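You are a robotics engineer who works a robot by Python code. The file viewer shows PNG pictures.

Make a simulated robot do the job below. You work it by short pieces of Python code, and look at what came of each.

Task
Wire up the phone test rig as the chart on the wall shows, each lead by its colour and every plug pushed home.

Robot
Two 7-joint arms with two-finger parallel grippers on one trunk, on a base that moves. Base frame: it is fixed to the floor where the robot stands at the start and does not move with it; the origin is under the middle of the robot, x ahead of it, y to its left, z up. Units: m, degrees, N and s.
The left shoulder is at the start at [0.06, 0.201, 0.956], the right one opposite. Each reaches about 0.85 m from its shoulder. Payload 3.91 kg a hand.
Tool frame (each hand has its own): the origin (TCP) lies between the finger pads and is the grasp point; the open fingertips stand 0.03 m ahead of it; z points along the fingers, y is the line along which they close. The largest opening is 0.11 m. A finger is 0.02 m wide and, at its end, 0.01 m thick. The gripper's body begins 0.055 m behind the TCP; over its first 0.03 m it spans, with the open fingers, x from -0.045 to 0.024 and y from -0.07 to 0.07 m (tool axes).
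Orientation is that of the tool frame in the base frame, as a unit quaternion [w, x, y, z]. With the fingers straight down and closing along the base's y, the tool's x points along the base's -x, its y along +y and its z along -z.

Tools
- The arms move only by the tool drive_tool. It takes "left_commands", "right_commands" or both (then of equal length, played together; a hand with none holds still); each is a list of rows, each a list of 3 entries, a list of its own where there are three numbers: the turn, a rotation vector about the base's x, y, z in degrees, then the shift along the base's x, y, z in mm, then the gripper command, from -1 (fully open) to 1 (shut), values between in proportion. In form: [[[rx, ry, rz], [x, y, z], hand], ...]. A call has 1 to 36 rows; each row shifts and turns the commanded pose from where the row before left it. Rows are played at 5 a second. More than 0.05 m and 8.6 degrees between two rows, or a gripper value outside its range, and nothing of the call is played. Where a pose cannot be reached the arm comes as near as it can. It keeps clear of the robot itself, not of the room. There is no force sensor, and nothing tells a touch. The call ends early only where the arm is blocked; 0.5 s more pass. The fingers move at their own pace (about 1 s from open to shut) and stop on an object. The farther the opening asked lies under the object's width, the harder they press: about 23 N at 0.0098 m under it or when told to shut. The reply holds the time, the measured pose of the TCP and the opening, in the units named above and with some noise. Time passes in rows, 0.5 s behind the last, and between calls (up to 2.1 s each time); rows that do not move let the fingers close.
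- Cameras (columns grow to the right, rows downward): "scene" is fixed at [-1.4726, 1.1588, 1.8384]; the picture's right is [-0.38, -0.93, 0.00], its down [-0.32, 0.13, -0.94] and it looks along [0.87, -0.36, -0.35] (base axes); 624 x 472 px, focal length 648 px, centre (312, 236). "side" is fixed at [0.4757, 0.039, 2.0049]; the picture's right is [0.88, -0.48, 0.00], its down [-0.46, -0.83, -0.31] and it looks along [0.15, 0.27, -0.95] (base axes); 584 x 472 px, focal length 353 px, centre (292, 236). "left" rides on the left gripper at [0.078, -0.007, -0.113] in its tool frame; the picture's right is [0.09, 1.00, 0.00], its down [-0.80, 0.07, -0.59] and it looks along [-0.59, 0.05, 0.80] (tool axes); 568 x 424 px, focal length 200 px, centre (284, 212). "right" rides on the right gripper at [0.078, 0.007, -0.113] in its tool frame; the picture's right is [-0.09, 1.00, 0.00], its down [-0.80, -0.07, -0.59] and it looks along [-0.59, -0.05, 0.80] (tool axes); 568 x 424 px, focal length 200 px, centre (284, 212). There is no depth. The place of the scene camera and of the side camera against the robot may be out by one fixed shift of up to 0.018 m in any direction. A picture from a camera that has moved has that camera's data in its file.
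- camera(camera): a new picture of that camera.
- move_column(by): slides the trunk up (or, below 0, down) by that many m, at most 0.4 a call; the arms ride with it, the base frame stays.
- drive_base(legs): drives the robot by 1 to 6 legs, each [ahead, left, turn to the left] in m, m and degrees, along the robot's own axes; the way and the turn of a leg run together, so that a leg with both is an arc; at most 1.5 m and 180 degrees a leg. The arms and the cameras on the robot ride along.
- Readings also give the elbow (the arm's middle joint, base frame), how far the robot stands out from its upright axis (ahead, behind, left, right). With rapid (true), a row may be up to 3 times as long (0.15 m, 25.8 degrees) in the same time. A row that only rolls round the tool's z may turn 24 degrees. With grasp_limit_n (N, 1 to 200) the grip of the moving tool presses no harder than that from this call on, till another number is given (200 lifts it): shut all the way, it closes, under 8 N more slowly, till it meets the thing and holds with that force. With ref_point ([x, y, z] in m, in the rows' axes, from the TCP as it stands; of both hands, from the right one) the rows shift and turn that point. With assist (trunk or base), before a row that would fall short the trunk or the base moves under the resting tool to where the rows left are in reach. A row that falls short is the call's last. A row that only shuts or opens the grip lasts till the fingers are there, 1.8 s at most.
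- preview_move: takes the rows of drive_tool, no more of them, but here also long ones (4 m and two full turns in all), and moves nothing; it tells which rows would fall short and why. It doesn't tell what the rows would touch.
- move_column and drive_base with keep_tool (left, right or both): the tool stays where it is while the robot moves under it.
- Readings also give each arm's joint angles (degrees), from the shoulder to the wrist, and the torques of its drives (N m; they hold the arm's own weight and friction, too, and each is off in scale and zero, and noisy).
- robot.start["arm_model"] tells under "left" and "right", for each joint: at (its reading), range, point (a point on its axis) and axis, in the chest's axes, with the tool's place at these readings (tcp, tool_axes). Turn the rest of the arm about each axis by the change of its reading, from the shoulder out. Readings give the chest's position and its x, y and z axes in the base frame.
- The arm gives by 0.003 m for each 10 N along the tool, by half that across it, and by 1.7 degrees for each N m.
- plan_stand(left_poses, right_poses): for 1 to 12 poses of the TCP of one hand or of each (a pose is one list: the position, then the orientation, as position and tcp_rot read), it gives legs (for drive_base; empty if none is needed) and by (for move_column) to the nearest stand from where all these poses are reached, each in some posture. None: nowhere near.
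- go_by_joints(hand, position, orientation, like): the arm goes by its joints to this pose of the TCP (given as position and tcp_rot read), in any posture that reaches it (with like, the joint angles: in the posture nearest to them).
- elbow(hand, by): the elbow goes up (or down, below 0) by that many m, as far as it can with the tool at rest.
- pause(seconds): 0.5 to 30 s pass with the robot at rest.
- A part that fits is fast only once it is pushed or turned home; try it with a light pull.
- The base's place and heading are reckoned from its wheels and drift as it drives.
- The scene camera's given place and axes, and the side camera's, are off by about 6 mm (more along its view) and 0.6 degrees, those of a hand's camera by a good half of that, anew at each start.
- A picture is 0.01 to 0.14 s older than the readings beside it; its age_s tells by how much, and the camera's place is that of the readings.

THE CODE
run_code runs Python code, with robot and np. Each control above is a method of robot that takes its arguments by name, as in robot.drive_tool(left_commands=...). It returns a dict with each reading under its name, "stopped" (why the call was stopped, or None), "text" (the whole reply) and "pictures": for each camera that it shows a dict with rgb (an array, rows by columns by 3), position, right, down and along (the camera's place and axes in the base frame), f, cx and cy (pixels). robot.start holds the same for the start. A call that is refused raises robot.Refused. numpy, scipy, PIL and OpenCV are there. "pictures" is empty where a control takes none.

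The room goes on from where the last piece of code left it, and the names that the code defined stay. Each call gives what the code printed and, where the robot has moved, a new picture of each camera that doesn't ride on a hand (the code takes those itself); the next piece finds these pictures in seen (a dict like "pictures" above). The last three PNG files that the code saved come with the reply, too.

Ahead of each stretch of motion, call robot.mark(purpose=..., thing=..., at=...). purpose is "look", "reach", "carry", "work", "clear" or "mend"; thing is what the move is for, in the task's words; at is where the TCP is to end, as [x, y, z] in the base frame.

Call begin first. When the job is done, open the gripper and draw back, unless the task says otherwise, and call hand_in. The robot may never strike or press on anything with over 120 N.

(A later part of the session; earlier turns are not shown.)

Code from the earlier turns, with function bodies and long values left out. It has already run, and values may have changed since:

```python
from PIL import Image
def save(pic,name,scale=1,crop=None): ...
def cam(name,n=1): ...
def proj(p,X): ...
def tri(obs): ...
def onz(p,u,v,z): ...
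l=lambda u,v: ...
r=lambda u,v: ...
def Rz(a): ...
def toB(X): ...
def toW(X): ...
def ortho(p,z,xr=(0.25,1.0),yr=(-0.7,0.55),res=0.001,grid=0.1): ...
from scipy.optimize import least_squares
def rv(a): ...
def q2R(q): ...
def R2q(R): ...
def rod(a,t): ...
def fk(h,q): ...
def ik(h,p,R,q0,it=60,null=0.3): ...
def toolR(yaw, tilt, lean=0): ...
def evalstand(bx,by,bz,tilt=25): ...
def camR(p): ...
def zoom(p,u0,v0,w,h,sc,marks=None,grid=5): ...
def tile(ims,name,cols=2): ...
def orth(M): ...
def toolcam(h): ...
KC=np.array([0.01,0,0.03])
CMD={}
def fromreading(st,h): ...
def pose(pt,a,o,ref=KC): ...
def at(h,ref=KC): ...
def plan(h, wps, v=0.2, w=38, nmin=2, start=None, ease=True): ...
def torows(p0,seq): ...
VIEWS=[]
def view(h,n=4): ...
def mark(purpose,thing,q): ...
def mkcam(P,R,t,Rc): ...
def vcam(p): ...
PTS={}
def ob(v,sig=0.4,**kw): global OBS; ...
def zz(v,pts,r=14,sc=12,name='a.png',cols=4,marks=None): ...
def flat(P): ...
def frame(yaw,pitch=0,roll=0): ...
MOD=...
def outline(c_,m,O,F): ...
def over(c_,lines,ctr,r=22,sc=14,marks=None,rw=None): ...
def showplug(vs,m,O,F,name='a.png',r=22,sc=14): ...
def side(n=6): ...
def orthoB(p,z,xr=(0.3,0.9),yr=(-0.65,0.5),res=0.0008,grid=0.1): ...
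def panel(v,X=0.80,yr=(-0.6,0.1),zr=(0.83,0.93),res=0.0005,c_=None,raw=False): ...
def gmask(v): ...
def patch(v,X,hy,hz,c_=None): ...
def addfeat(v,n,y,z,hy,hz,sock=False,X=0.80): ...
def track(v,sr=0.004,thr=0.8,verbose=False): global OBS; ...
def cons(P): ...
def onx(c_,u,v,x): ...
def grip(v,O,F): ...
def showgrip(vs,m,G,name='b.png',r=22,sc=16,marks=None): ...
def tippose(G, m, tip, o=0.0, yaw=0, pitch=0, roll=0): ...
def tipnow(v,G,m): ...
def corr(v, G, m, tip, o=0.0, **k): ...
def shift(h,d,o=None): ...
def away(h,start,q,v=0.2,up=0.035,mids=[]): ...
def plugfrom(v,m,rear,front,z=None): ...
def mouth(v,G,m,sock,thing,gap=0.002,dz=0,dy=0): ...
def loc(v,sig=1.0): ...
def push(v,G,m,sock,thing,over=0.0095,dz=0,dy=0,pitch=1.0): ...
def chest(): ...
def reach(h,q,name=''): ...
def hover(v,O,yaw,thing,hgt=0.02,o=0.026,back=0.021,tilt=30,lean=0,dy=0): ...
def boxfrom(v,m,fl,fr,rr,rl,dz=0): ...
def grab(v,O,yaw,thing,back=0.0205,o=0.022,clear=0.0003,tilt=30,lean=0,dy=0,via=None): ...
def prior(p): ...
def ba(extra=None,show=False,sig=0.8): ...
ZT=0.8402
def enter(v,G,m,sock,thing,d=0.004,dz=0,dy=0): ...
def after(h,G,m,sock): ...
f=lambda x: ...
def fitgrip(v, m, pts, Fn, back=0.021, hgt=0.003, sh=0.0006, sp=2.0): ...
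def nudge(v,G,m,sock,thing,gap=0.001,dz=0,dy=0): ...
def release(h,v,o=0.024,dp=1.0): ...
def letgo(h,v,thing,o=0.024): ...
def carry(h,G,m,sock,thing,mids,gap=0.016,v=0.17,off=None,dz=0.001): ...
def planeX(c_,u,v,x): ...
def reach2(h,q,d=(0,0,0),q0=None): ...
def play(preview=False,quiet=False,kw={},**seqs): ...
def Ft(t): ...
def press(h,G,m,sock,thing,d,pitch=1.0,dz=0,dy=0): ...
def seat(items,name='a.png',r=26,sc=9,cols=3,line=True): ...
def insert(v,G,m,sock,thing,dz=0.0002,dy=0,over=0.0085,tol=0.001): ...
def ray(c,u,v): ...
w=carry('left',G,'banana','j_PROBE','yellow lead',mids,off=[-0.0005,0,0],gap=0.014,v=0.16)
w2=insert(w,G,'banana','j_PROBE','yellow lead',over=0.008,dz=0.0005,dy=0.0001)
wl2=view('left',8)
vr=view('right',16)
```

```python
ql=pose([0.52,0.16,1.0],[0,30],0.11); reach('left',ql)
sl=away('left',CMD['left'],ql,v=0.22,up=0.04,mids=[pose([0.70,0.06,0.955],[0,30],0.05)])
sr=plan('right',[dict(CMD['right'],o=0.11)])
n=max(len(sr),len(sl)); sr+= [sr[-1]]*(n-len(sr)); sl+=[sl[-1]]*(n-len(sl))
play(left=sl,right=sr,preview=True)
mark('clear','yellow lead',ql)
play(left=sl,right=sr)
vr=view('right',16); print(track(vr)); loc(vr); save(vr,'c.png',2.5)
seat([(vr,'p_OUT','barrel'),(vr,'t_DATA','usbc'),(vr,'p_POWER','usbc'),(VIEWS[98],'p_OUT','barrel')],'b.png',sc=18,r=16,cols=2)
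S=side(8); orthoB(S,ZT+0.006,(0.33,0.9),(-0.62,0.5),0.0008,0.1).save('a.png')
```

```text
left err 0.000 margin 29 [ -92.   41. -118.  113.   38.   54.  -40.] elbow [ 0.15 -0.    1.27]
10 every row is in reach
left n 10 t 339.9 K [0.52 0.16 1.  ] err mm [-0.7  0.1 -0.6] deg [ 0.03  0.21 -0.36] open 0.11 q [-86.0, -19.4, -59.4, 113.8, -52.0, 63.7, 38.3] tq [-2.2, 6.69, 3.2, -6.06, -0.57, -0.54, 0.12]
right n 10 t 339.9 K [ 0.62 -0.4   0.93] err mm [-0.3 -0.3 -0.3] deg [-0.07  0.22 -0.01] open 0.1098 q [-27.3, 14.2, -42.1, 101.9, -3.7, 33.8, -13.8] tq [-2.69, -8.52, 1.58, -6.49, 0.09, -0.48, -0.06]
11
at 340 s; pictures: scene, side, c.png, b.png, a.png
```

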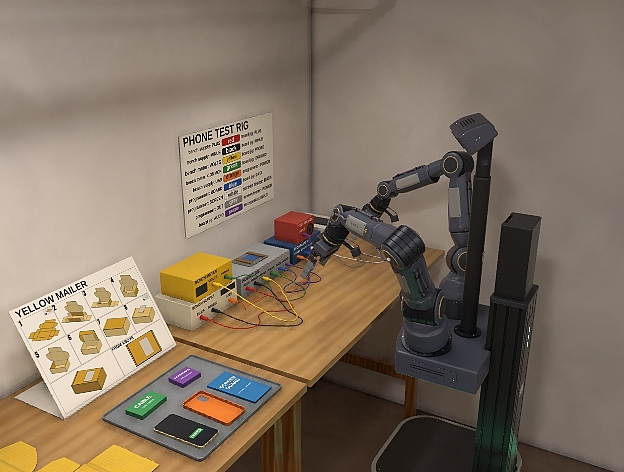

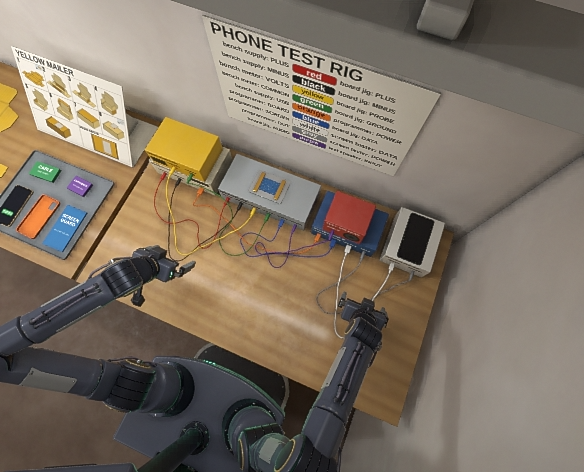

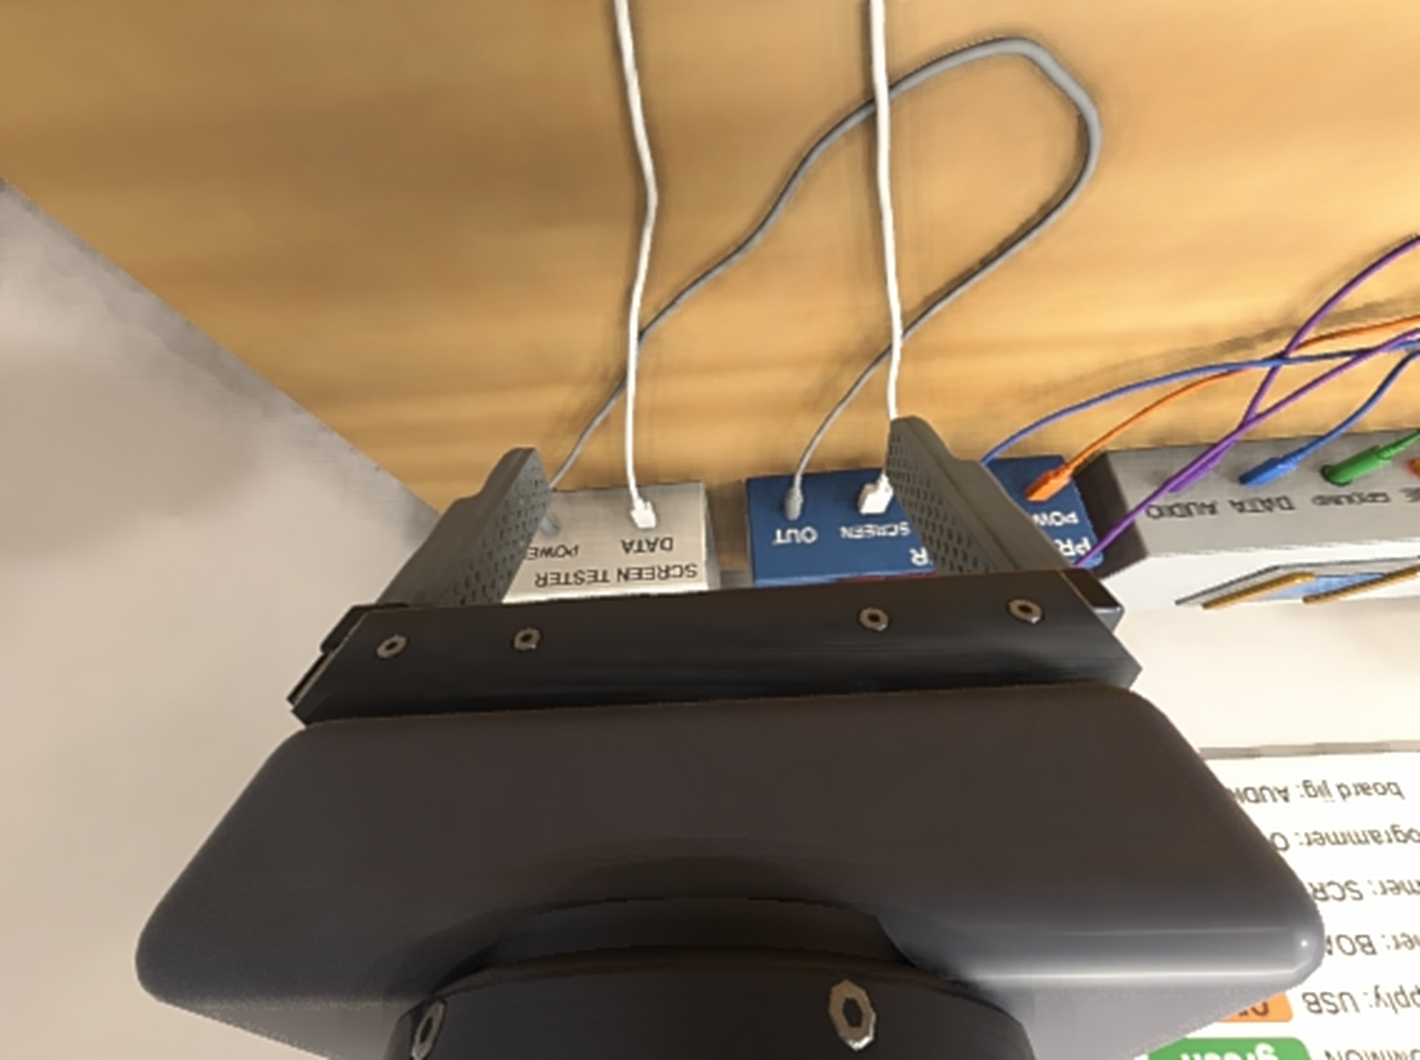

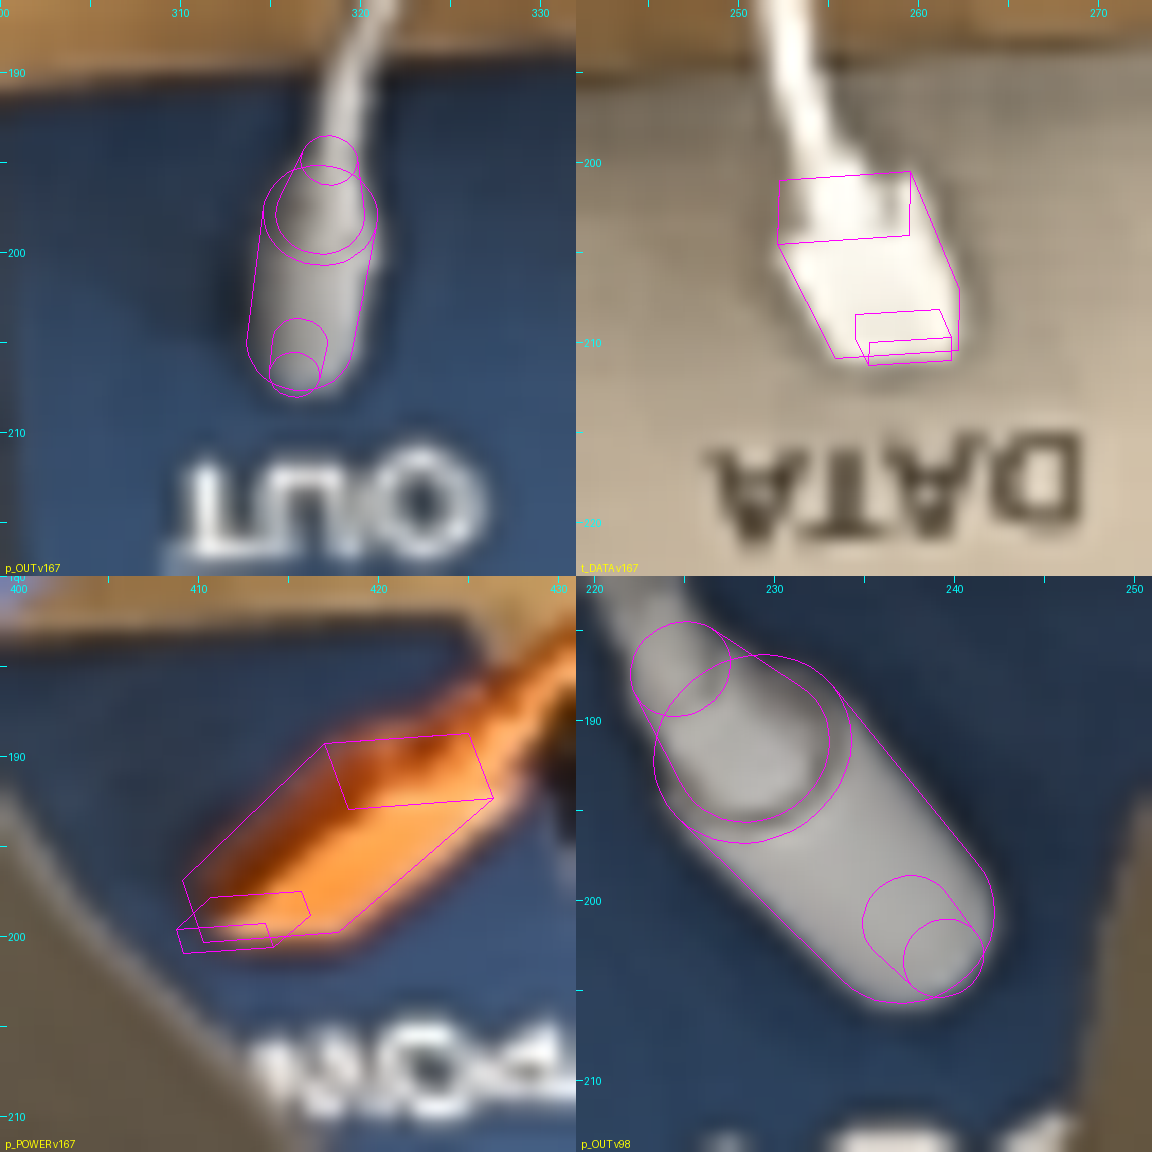

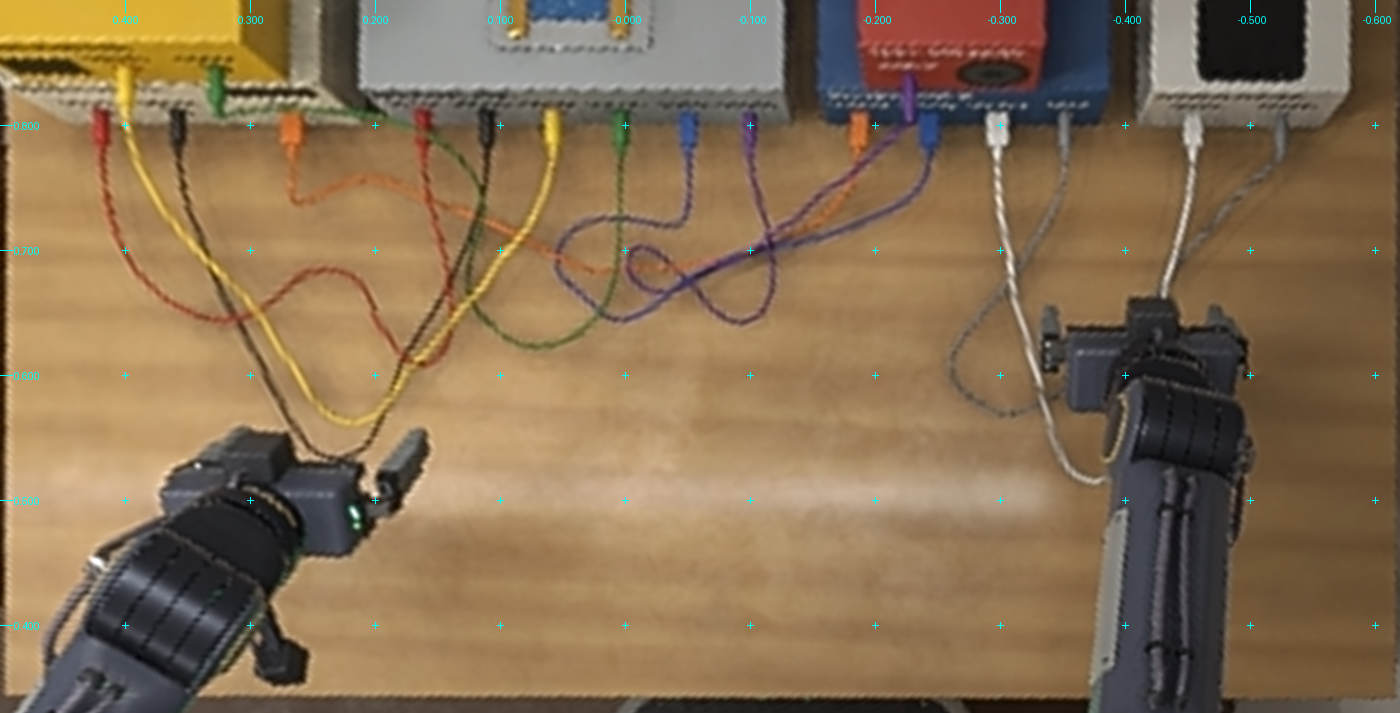

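```python
for s in ['p_POWER','k_INPUT','p_BOARD']:
    L=[]
    for vv in VIEWS:
        if 'pose' not in vv and vv['id']<140: continue
        c=vcam(vv); d=PTS[s]-c['position']
        if d@c['along']<0.05: continue
        u=proj(c,PTS[s])
        if 10<u[0]<560 and 10<u[1]<400 and (u[1]<228 or u[0]<90 or u[0]>470): L.append((vv['id'],round(float(np.linalg.norm(d)),2),int(u[0]),int(u[1])))
    print(s,L)
S=side(16)
Image.fromarray(np.clip(S['rgb'],0,255).astype('uint8')).crop((195,5,450,185)).resize((1275,900),Image.BICUBIC).save('c.png')
```

```text
p_POWER [(2, 0.35, 373, 193), (5, 0.29, 402, 196), (7, 0.25, 450, 194), (8, 0.24, 471, 183), (9, 0.24, 474, 179), (10, 0.23, 479, 176), (11, 0.23, 483, 173), (12, 0.23, 484, 174), (14, 0.23, 483, 173), (20, 0.38, 314, 222), (21, 0.39, 239, 226), (26, 0.2, 282, 204), (27, 0.18, 282, 193), (28, 0.18, 282, 192), (29, 0.18, 282, 189), (30, 0.18, 282, 189), (31, 0.17, 283, 191), (47, 0.23, 140, 191), (48, 0.23, 129, 185), (49, 0.22, 129, 186), (50, 0.22, 123, 180), (51, 0.22, 123, 180), (53, 0.3, 366, 206), (54, 0.22, 438, 217), (55, 0.29, 386, 224), (59, 0.22, 204, 209), (60, 0.21, 195, 204), (61, 0.2, 186, 196), (62, 0.2, 189, 196), (64, 0.21, 333, 201), (65, 0.2, 337, 198), (66, 0.2, 337, 196), (67, 0.2, 337, 198), (68, 0.19, 341, 194), (69, 0.19, 341, 193), (70, 0.19, 341, 193), (71, 0.32, 406, 223), (74, 0.25, 320, 140), (75, 0.24, 321, 131), (76, 0.23, 322, 120), (77, 0.23, 321, 119), (89, 0.27, 80, 210), (91, 0.26, 66, 236), (96, 0.29, 60, 204), (97, 0.29, 67, 237), (98, 0.23, 399, 188), (99, 0.21, 405, 185), (100, 0.2, 412, 179), (101, 0.2, 412, 179), (124, 0.27, 86, 190), (125, 0.26, 73, 185), (126, 0.25, 56, 175), (127, 0.25, 54, 175), (132, 0.31, 185, 224), (144, 0.31, 185, 224), (150, 0.43, 10, 230), (152, 0.4, 413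, 198), (158, 0.4, 413, 198), (161, 0.31, 25, 187), (166, 0.4, 413, 198), (167, 0.4, 413, 198)]
k_INPUT [(11, 0.19, 474, 280), (12, 0.18, 477, 281), (14, 0.19, 472, 281), (32, 0.29, 474, 374), (47, 0.24, 53, 278), (48, 0.24, 32, 278), (49, 0.23, 32, 279), (50, 0.23, 18, 277), (51, 0.23, 17, 276), (74, 0.2, 288, 206), (75, 0.19, 287, 199), (76, 0.17, 286, 191), (77, 0.17, 285, 191), (88, 0.41, 478, 366), (147, 0.26, 28, 312)]
p_BOARD [(2, 0.38, 353, 207), (5, 0.27, 358, 199), (7, 0.23, 393, 198), (8, 0.21, 407, 187), (9, 0.21, 409, 184), (10, 0.2, 412, 181), (11, 0.2, 415, 179), (12, 0.2, 415, 179), (14, 0.2, 414, 179), (21, 0.35, 220, 217), (26, 0.21, 228, 200), (27, 0.19, 222, 189), (28, 0.18, 222, 187), (29, 0.18, 220, 185), (30, 0.18, 220, 185), (31, 0.18, 221, 186), (47, 0.27, 81, 187), (48, 0.26, 65, 181), (49, 0.26, 66, 181), (50, 0.25, 56, 175), (51, 0.25, 56, 175), (53, 0.31, 331, 217), (59, 0.25, 154, 213), (60, 0.24, 141, 208), (61, 0.23, 129, 200), (62, 0.23, 131, 200), (64, 0.2, 280, 197), (65, 0.19, 282, 194), (66, 0.19, 281, 192), (67, 0.19, 281, 194), (68, 0.18, 282, 189), (69, 0.18, 282, 189), (70, 0.18, 282, 189), (74, 0.25, 273, 144), (75, 0.23, 271, 135), (76, 0.23, 270, 124), (77, 0.23, 270, 124), (92, 0.28, 517, 186), (93, 0.27, 530, 178), (94, 0.27, 540, 170), (95, 0.27, 544, 170), (98, 0.21, 344, 192), (99, 0.19, 345, 189), (100, 0.18, 348, 184), (101, 0.18, 348, 184), (116, 0.49, 552, 243), (117, 0.48, 553, 265), (122, 0.49, 540, 247), (123, 0.49, 547, 266), (124, 0.31, 27, 185), (125, 0.3, 10, 180), (132, 0.28, 150, 209), (144, 0.28, 150, 210), (147, 0.27, 51, 212), (152, 0.37, 380, 200), (158, 0.37, 381, 200), (166, 0.37, 381, 200), (167, 0.37, 380, 200)]
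at 340 s; pictures: c.png
```

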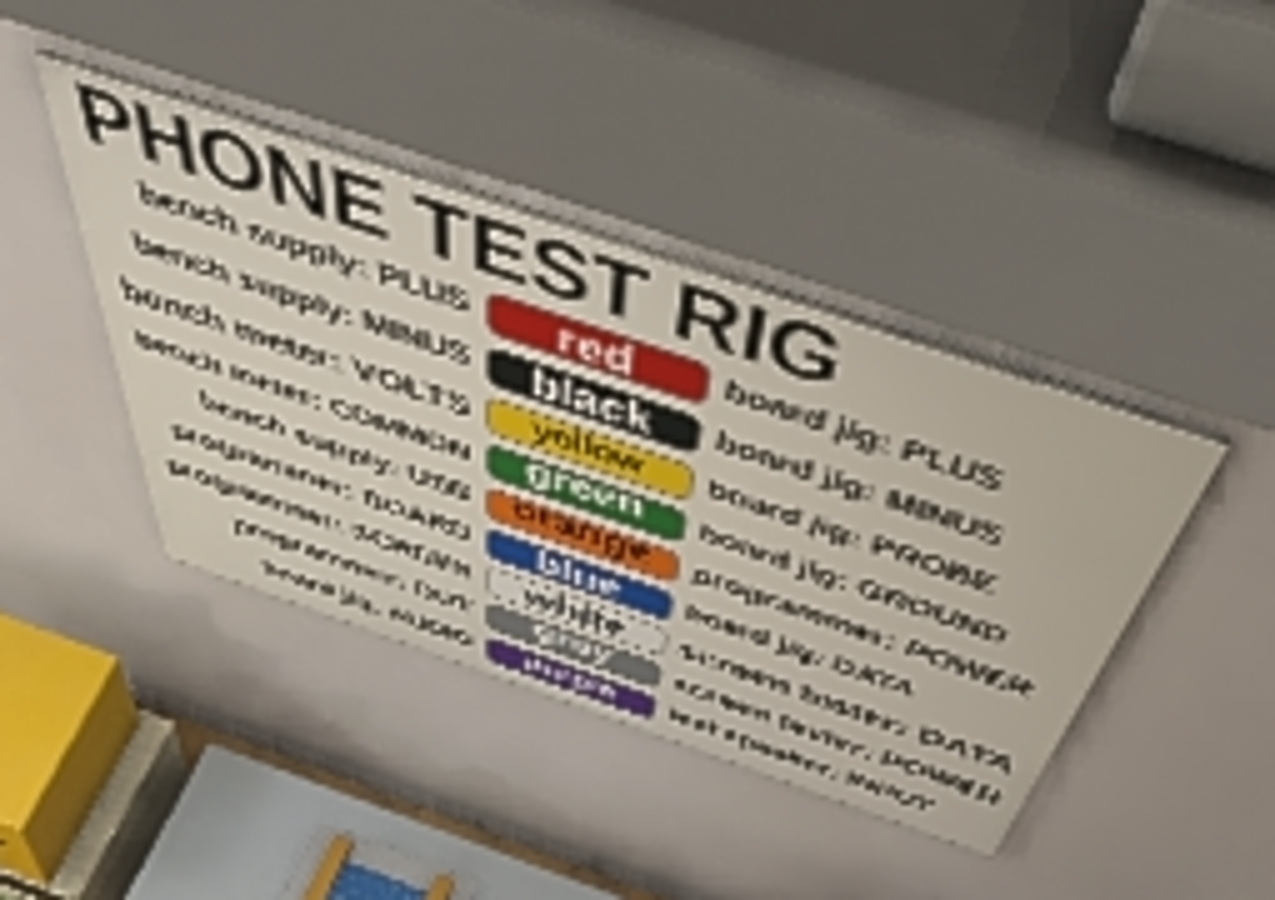

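```python
for i in (147,):
    track(VIEWS[i]); loc(VIEWS[i])
seat([(VIEWS[161],'p_POWER','usbc'),(VIEWS[127],'p_POWER','usbc'),(VIEWS[147],'p_POWER','usbc'),(VIEWS[147],'k_INPUT','audio'),(VIEWS[147],'p_BOARD','usba'),(VIEWS[101],'p_POWER','usbc')],'a.png',sc=8,r=30,cols=3)
vl=view('left',8); track(vl); loc(vl); save(vl,'b.png',2.5)
```

```text
at 340 s; pictures: a.png, b.png
```

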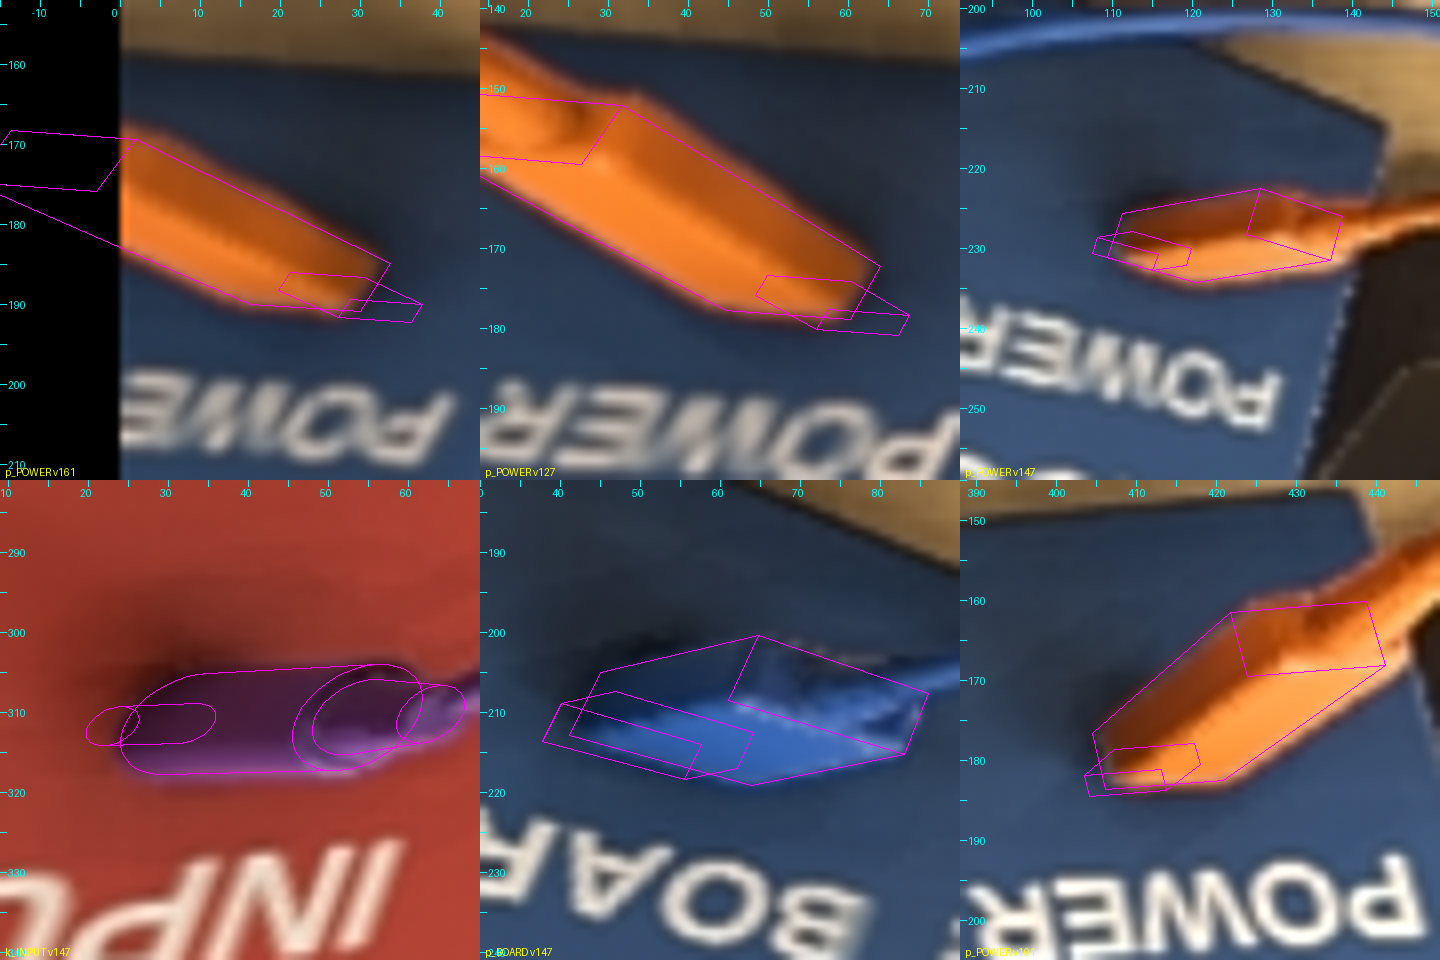

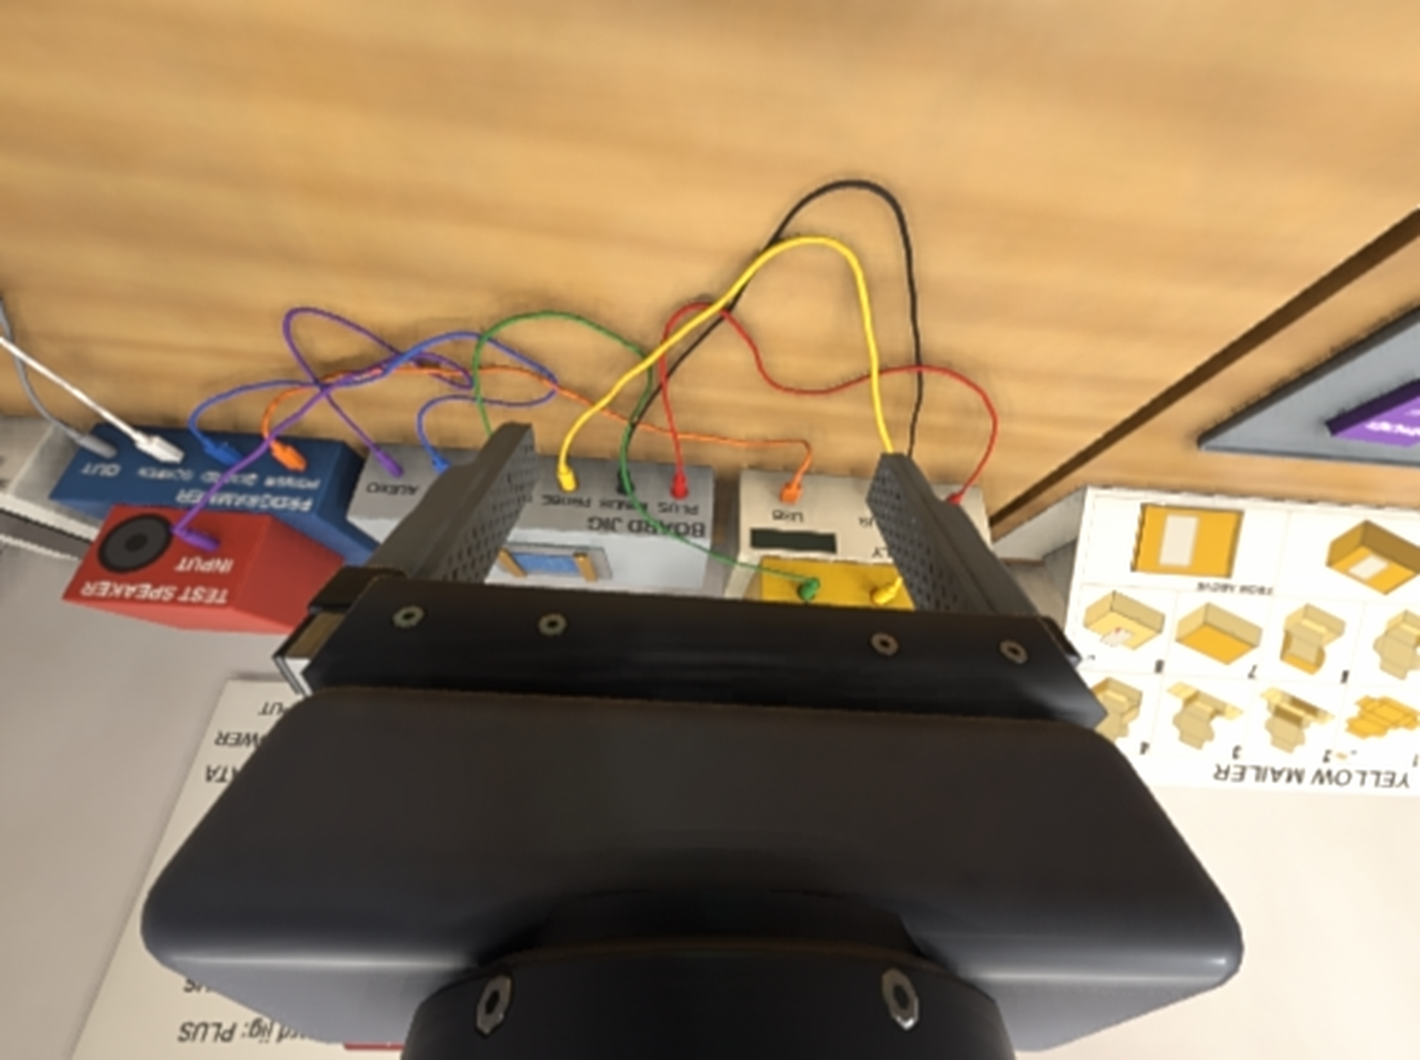

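```python
print(MOD['usbc'],MOD['usba'],PTS['p_POWER'],PTS['p_BOARD'],PTS['p_SCREEN'],PTS['j_DATA'],PTS['t_DATA'])
seat([(VIEWS[i],'p_POWER','usbc') for i in (26,29,30,31,48,51,62,66,77)],'a.png',sc=9,r=24,cols=3)
seat([(VIEWS[i],'p_POWER','usbc') for i in (51,62,101,127)],'b.png',sc=12,r=28,cols=2,line=False)
```

```text
{'kind': 'box', 'parts': [(-0.025, 0, 0.006, 0.00325), (0, 0.0065, 0.0041, 0.00125)], 'L': 0.025, 'tip': 0.0065, 'r': 0.00325, 'w': 0.006} {'kind': 'box', 'parts': [(-0.025, 0, 0.0077, 0.00375), (0, 0.009, 0.006, 0.00225)], 'L': 0.025, 'tip': 0.009, 'r': 0.00375, 'w': 0.0077} [ 0.8025 -0.197   0.8701] [ 0.8025 -0.2503  0.8702] [ 0.8025 -0.3044  0.8702] [ 0.8021 -0.0619  0.8703] [ 0.8026 -0.4574  0.8701]
at 340 s; pictures: a.png, b.png
```

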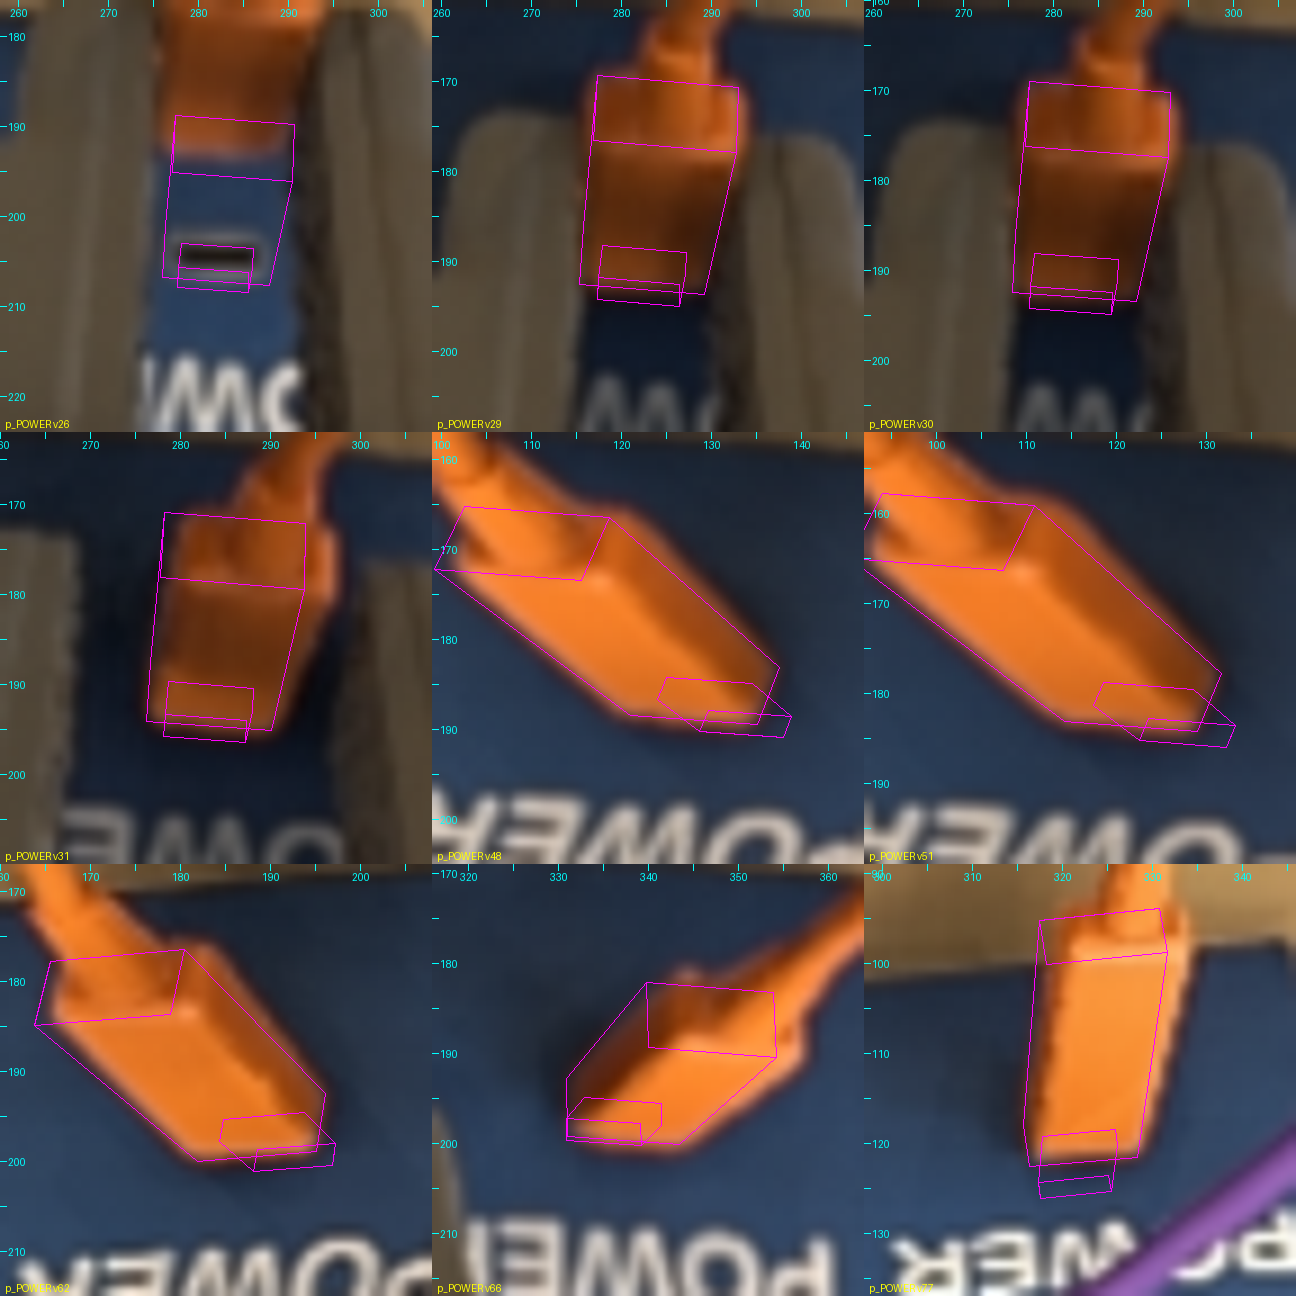

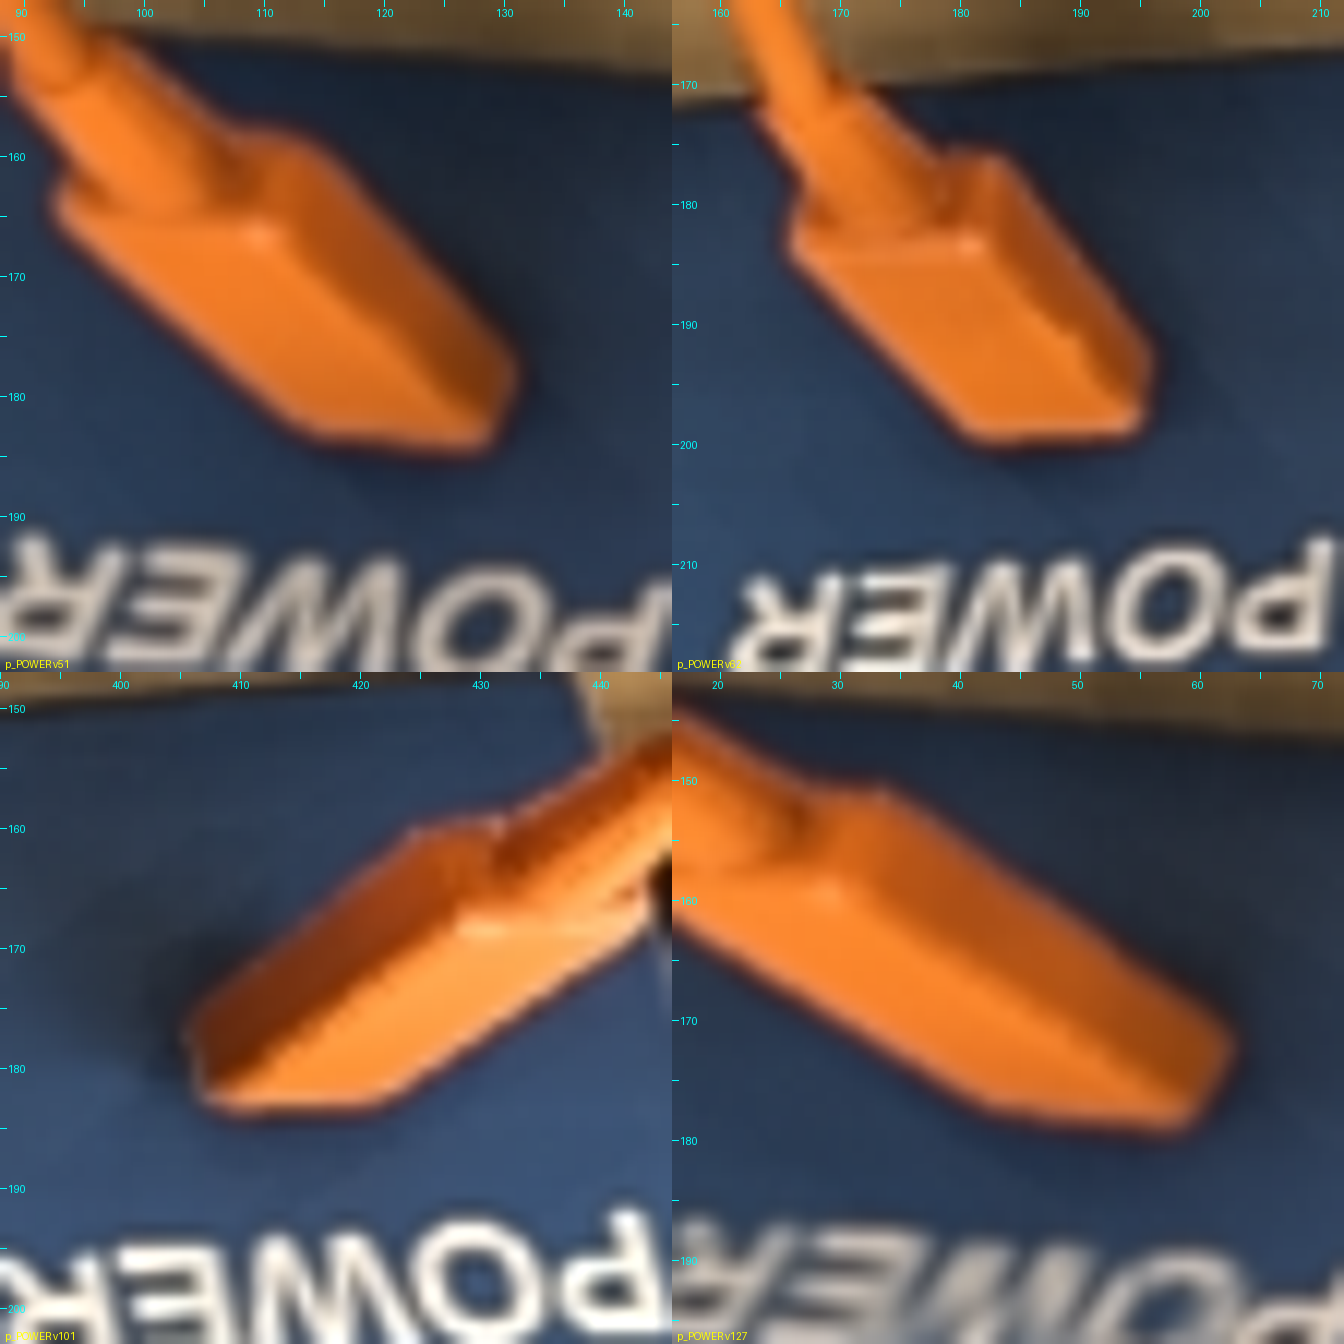

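```python
from scipy.spatial import ConvexHull
from scipy.ndimage import map_coordinates, gaussian_filter
def boxc(m,x,S0,dims=None):
    a,b,hw,hh=MOD[m]['parts'][0]
    if dims is not None: a,hw,hh=-dims[0],dims[1],dims[2]
    R=rv(np.radians([0,0,x[3]]))@rv(np.radians([0,x[4],0]))@rv(np.radians([x[5],0,0]))
    C=np.array([[xx,yy,zz] for xx in (a,0) for yy in (-hw,hw) for zz in (-hh,hh)])
    return S0+np.array(x[:3])/1000+C@R.T
def edgeobs(vv,m,x,S0,chan,sr=2.5):
    c=vcam(vv); C=boxc(m,x,S0); U=proj(c,C); hull=ConvexHull(U).vertices; cen=U.mean(0)
    img=chan(vv['rgb'].astype(float)); out=[]
    for i,j in zip(hull,np.roll(hull,-1)):
        if i<4 and j<4: 
            if abs(i-j)!=1 or min(i,j)%2: continue   # rear face: only its upright edges
            continue
        d=U[j]-U[i]; Ln=np.linalg.norm(d); n=np.array([d[1],-d[0]])/Ln
        if n@(U[i]-cen)<0: n=-n
        for t in np.linspace(0.2,0.8,max(2,int(Ln/2))):
            p=U[i]+t*d
            if not(4<p[0]<563 and 4<p[1]<420): continue
            s=np.arange(-sr,sr+.01,0.1); pr=map_coordinates(img,[p[1]+s*n[1]-0.5,p[0]+s*n[0]-0.5],order=3,mode='nearest')
            g=-np.gradient(pr); k=np.argmax(g)
            if k in(0,len(s)-1) or g[k]<0.5: continue
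            out.append((vv['id'],i,j,p+s[k]*n,n))
    return out
def fitseat(ids,sock,m,chan,x0=None,free=False):
    x=np.array(x0 if x0 is not None else [0,0,0,0,0,0.]); S0=PTS[sock]; cams={i:vcam(VIEWS[i]) for i in ids}; bl=0
    for it in range(4):
        ob_=sum([edgeobs(VIEWS[i],m,x,S0,chan,sr=3 if it<2 else 1.8) for i in ids],[])
        def f(z):
            Us={i:proj(cams[i],boxc(m,z[:6],S0)) for i in ids}; r=[]
            for i,a,b,p,n in ob_:
                U=Us[i]; d=U[b]-U[a]; nn=np.array([d[1],-d[0]])/np.linalg.norm(d); nn*=np.sign(nn@n); r.append((p-U[a])@nn-z[6])
            return np.r_[r,z[1]/1.0,z[2]/1.0,z[5]/5,z[6]/0.5]
        sol=least_squares(f,np.r_[x,bl],loss='soft_l1',f_scale=0.3); x=sol.x[:6]; bl=sol.x[6]
    print(sock,ids,'dx,dy,dz mm',x[:3].round(2),'yaw,pitch,roll',x[3:].round(1),'bloom %.2f n %d med %.2f'%(bl,len(ob_),np.median(abs(sol.fun)))); return x
lum=lambda im:im[...,0]*0.6+im[...,1]*0.4
for ids in ([48,51,62,66],[62,66,77],[98,101,124,127],[101,127,161],[48,51,62,66,77,98,101,124,127,161]):
    xo=fitseat(ids,'p_POWER','usbc',lum,[0,0,0,-3,0,0])
```

```text
p_POWER [48, 51, 62, 66] dx,dy,dz mm [-1.33  0.08  0.31] yaw,pitch,roll [-5.2 -1.2 -0.2] bloom 0.42 n 124 med 0.09
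p_POWER [62, 66, 77] dx,dy,dz mm [-1.47  0.35  0.46] yaw,pitch,roll [-4.9 -1.5  1.2] bloom 0.21 n 86 med 0.19
p_POWER [98, 101, 124, 127] dx,dy,dz mm [-1.4  -0.14  0.19] yaw,pitch,roll [-5.4 -1.2 -0.5] bloom 0.56 n 148 med 0.07
p_POWER [101, 127, 161] dx,dy,dz mm [-1.47 -0.17  0.18] yaw,pitch,roll [-5.5 -1.3 -0.6] bloom 0.57 n 113 med 0.12
p_POWER [48, 51, 62, 66, 77, 98, 101, 124, 127, 161] dx,dy,dz mm [-1.46  0.04  0.28] yaw,pitch,roll [-5.  -1.4 -0.4] bloom 0.50 n 326 med 0.10
at 340 s; pictures: none, as the robot has not moved
```

```python
def cands(s,lo,hi=999,dmax=0.32):
    L=[]
    for vv in VIEWS[lo:hi]:
        if 'pose' not in vv: continue
        c=vcam(vv); d=PTS[s]-c['position']
        if d@c['along']<0.05 or np.linalg.norm(d)>dmax: continue
        u=proj(c,PTS[s])
        if 35<u[0]<530 and 30<u[1]<222 and not(235<u[0]<335 and u[1]>170): L.append(vv['id'])
    return L
for s,lo in [('s_USB',47),('j_DATA',64),('t_DATA',96),('p_SCREEN',102),('p_BOARD',71)]: print(s,cands(s,lo))
blue=lambda im:(im[...,2]-im[...,0])*1.3
oran=lambda im:(im[...,0]-im[...,2])
fitseat([154,155,157,161,162],'s_USB','usba',oran)
fitseat([48,51,62,66,77,98,101,124,127,161],'p_POWER','usbc',oran,[0,0,0,-3,0,0])
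fitseat([c for c in cands('j_DATA',100)][-10:],'j_DATA','usbc',blue)
fitseat([98,99,100,101],'t_DATA','usbc',lum)
fitseat([74,76,77,98,100,101],'p_BOARD','usba',lambda im:im[...,2])
```

```text
s_USB [104, 105, 106, 107, 108, 111, 112, 113, 114, 115, 118, 119, 120, 121, 134, 135, 136, 137, 140, 141, 142, 143, 154, 155, 156, 157, 161, 162, 163, 164, 165]
j_DATA [64, 65, 66, 67, 68, 69, 70, 74, 75, 76, 77, 111, 112, 113, 114, 115, 124, 125, 126, 127, 140, 141, 159, 161, 162, 163, 164, 165]
t_DATA [98, 99, 100, 101]
p_SCREEN [132, 144]
p_BOARD [74, 75, 76, 77, 92, 98, 99, 100, 101, 132, 144, 147]
s_USB [154, 155, 157, 161, 162] dx,dy,dz mm [-0.7   0.28  0.49] yaw,pitch,roll [-0.5 -1.3  2.9] bloom -0.27 n 164 med 0.10
p_POWER [48, 51, 62, 66, 77, 98, 101, 124, 127, 161] dx,dy,dz mm [-1.56  0.22  0.46] yaw,pitch,roll [-4.8 -1.5 -0.3] bloom 0.39 n 333 med 0.11
j_DATA [126, 127, 140, 141, 159, 161, 162, 163, 164, 165] dx,dy,dz mm [-0.64  0.06  0.58] yaw,pitch,roll [ 0.6 -1.  -1.4] bloom -0.16 n 322 med 0.14
t_DATA [98, 99, 100, 101] dx,dy,dz mm [-0.31 -0.03  0.21] yaw,pitch,roll [ 6.8 -2.1  1.2] bloom 0.31 n 145 med 0.11
p_BOARD [74, 76, 77, 98, 100, 101] dx,dy,dz mm [-0.87 -0.13  0.52] yaw,pitch,roll [-0.4 -3.7  0.9] bloom 0.12 n 164 med 0.15
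at 340 s; pictures: none, as the robot has not moved
```

```python
for i in range(26,33):
    vv=VIEWS[i]; P,R=vv['pose']; K=P+R@KC; Kc=vv['cmd']['p']+toolR(*vv['cmd']['a'])@KC
    st=vv['st']
    print(i,vv['h'],'t',st.get('time',st.get('t')),'K',K.round(4),'cmd',Kc.round(4),vv['cmd']['a'].round(2),'o',vv['cmd']['o'],'yaw',np.degrees(np.arctan2(-R[0,1],R[1,1])).round(2),'tq',np.round(st['left_torques'],1) if 'left_torques' in st else [k for k in st if 'left' in k])
seat([(VIEWS[i],'p_POWER','usbc') for i in (27,28,29,30,31)],'a.png',sc=8,r=30,cols=3,line=False)
tile([Image.fromarray(np.clip(VIEWS[i]['rgb'],0,255).astype('uint8')).crop((120,0,470,245)).resize((700,490),Image.BICUBIC) for i in (28,30,31,48)],'b.png',2)
```

```text
26 left t 49.3 K [ 0.7525 -0.1987  0.8684] cmd [ 0.7552 -0.1977  0.8697] [-0. 30.  0.] o 0.0 yaw -0.22 tq ['left_position', 'left_tcp_rot', 'left_opening', 'left_joint angles', 'left_joint torques', 'left_elbow', "left joints allow a turn about the tool's z of", 'trunk travel left (down, up)']
27 left t 50.7 K [ 0.7762 -0.1973  0.8678] cmd [ 0.7786 -0.1962  0.8683] [-0. 30.  0.] o 0.0 yaw -0.32 tq ['left_position', 'left_tcp_rot', 'left_opening', 'left_joint angles', 'left_joint torques', 'left_elbow', "left joints allow a turn about the tool's z of", 'trunk travel left (down, up)']
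28 left t 51.9 K [ 0.7788 -0.1975  0.8681] cmd [ 0.7843 -0.1961  0.8675] [-0. 30.  0.] o 0.0 yaw -0.31 tq ['left_position', 'left_tcp_rot', 'left_opening', 'left_joint angles', 'left_joint torques', 'left_elbow', "left joints allow a turn about the tool's z of", 'trunk travel left (down, up)']
29 left t 52.6 K [ 0.7831 -0.1972  0.8677] cmd [ 0.7883 -0.1958  0.8662] [ 0.  30.4  0. ] o 0 yaw 0.2 tq ['left_position', 'left_tcp_rot', 'left_opening', 'left_joint angles', 'left_joint torques', 'left_elbow', "left joints allow a turn about the tool's z of", 'trunk travel left (down, up)']
30 left t 53.4 K [ 0.7833 -0.1972  0.8678] cmd [ 0.7948 -0.1958  0.8662] [ 0. 31.  0.] o 0 yaw 0.1 tq ['left_position', 'left_tcp_rot', 'left_opening', 'left_joint angles', 'left_joint torques', 'left_elbow', "left joints allow a turn about the tool's z of", 'trunk travel left (down, up)']
31 left t 54.2 K [ 0.7833 -0.198   0.8662] cmd [ 0.7847 -0.1958  0.8667] [ 0. 30.  0.] o 0.024 yaw 0.04 tq ['left_position', 'left_tcp_rot', 'left_opening', 'left_joint angles', 'left_joint torques', 'left_elbow', "left joints allow a turn about the tool's z of", 'trunk travel left (down, up)']
32 left t 59.6 K [ 0.7583 -0.0054  0.8644] cmd [ 0.759  -0.006   0.8652] [-132.    0.    0.] o 0.032 yaw -132.02 tq ['left_position', 'left_tcp_rot', 'left_opening', 'left_joint angles', 'left_joint torques', 'left_elbow', "left joints allow a turn about the tool's z of", 'trunk travel left (down, up)']
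at 340 s; pictures: a.png, b.png
```

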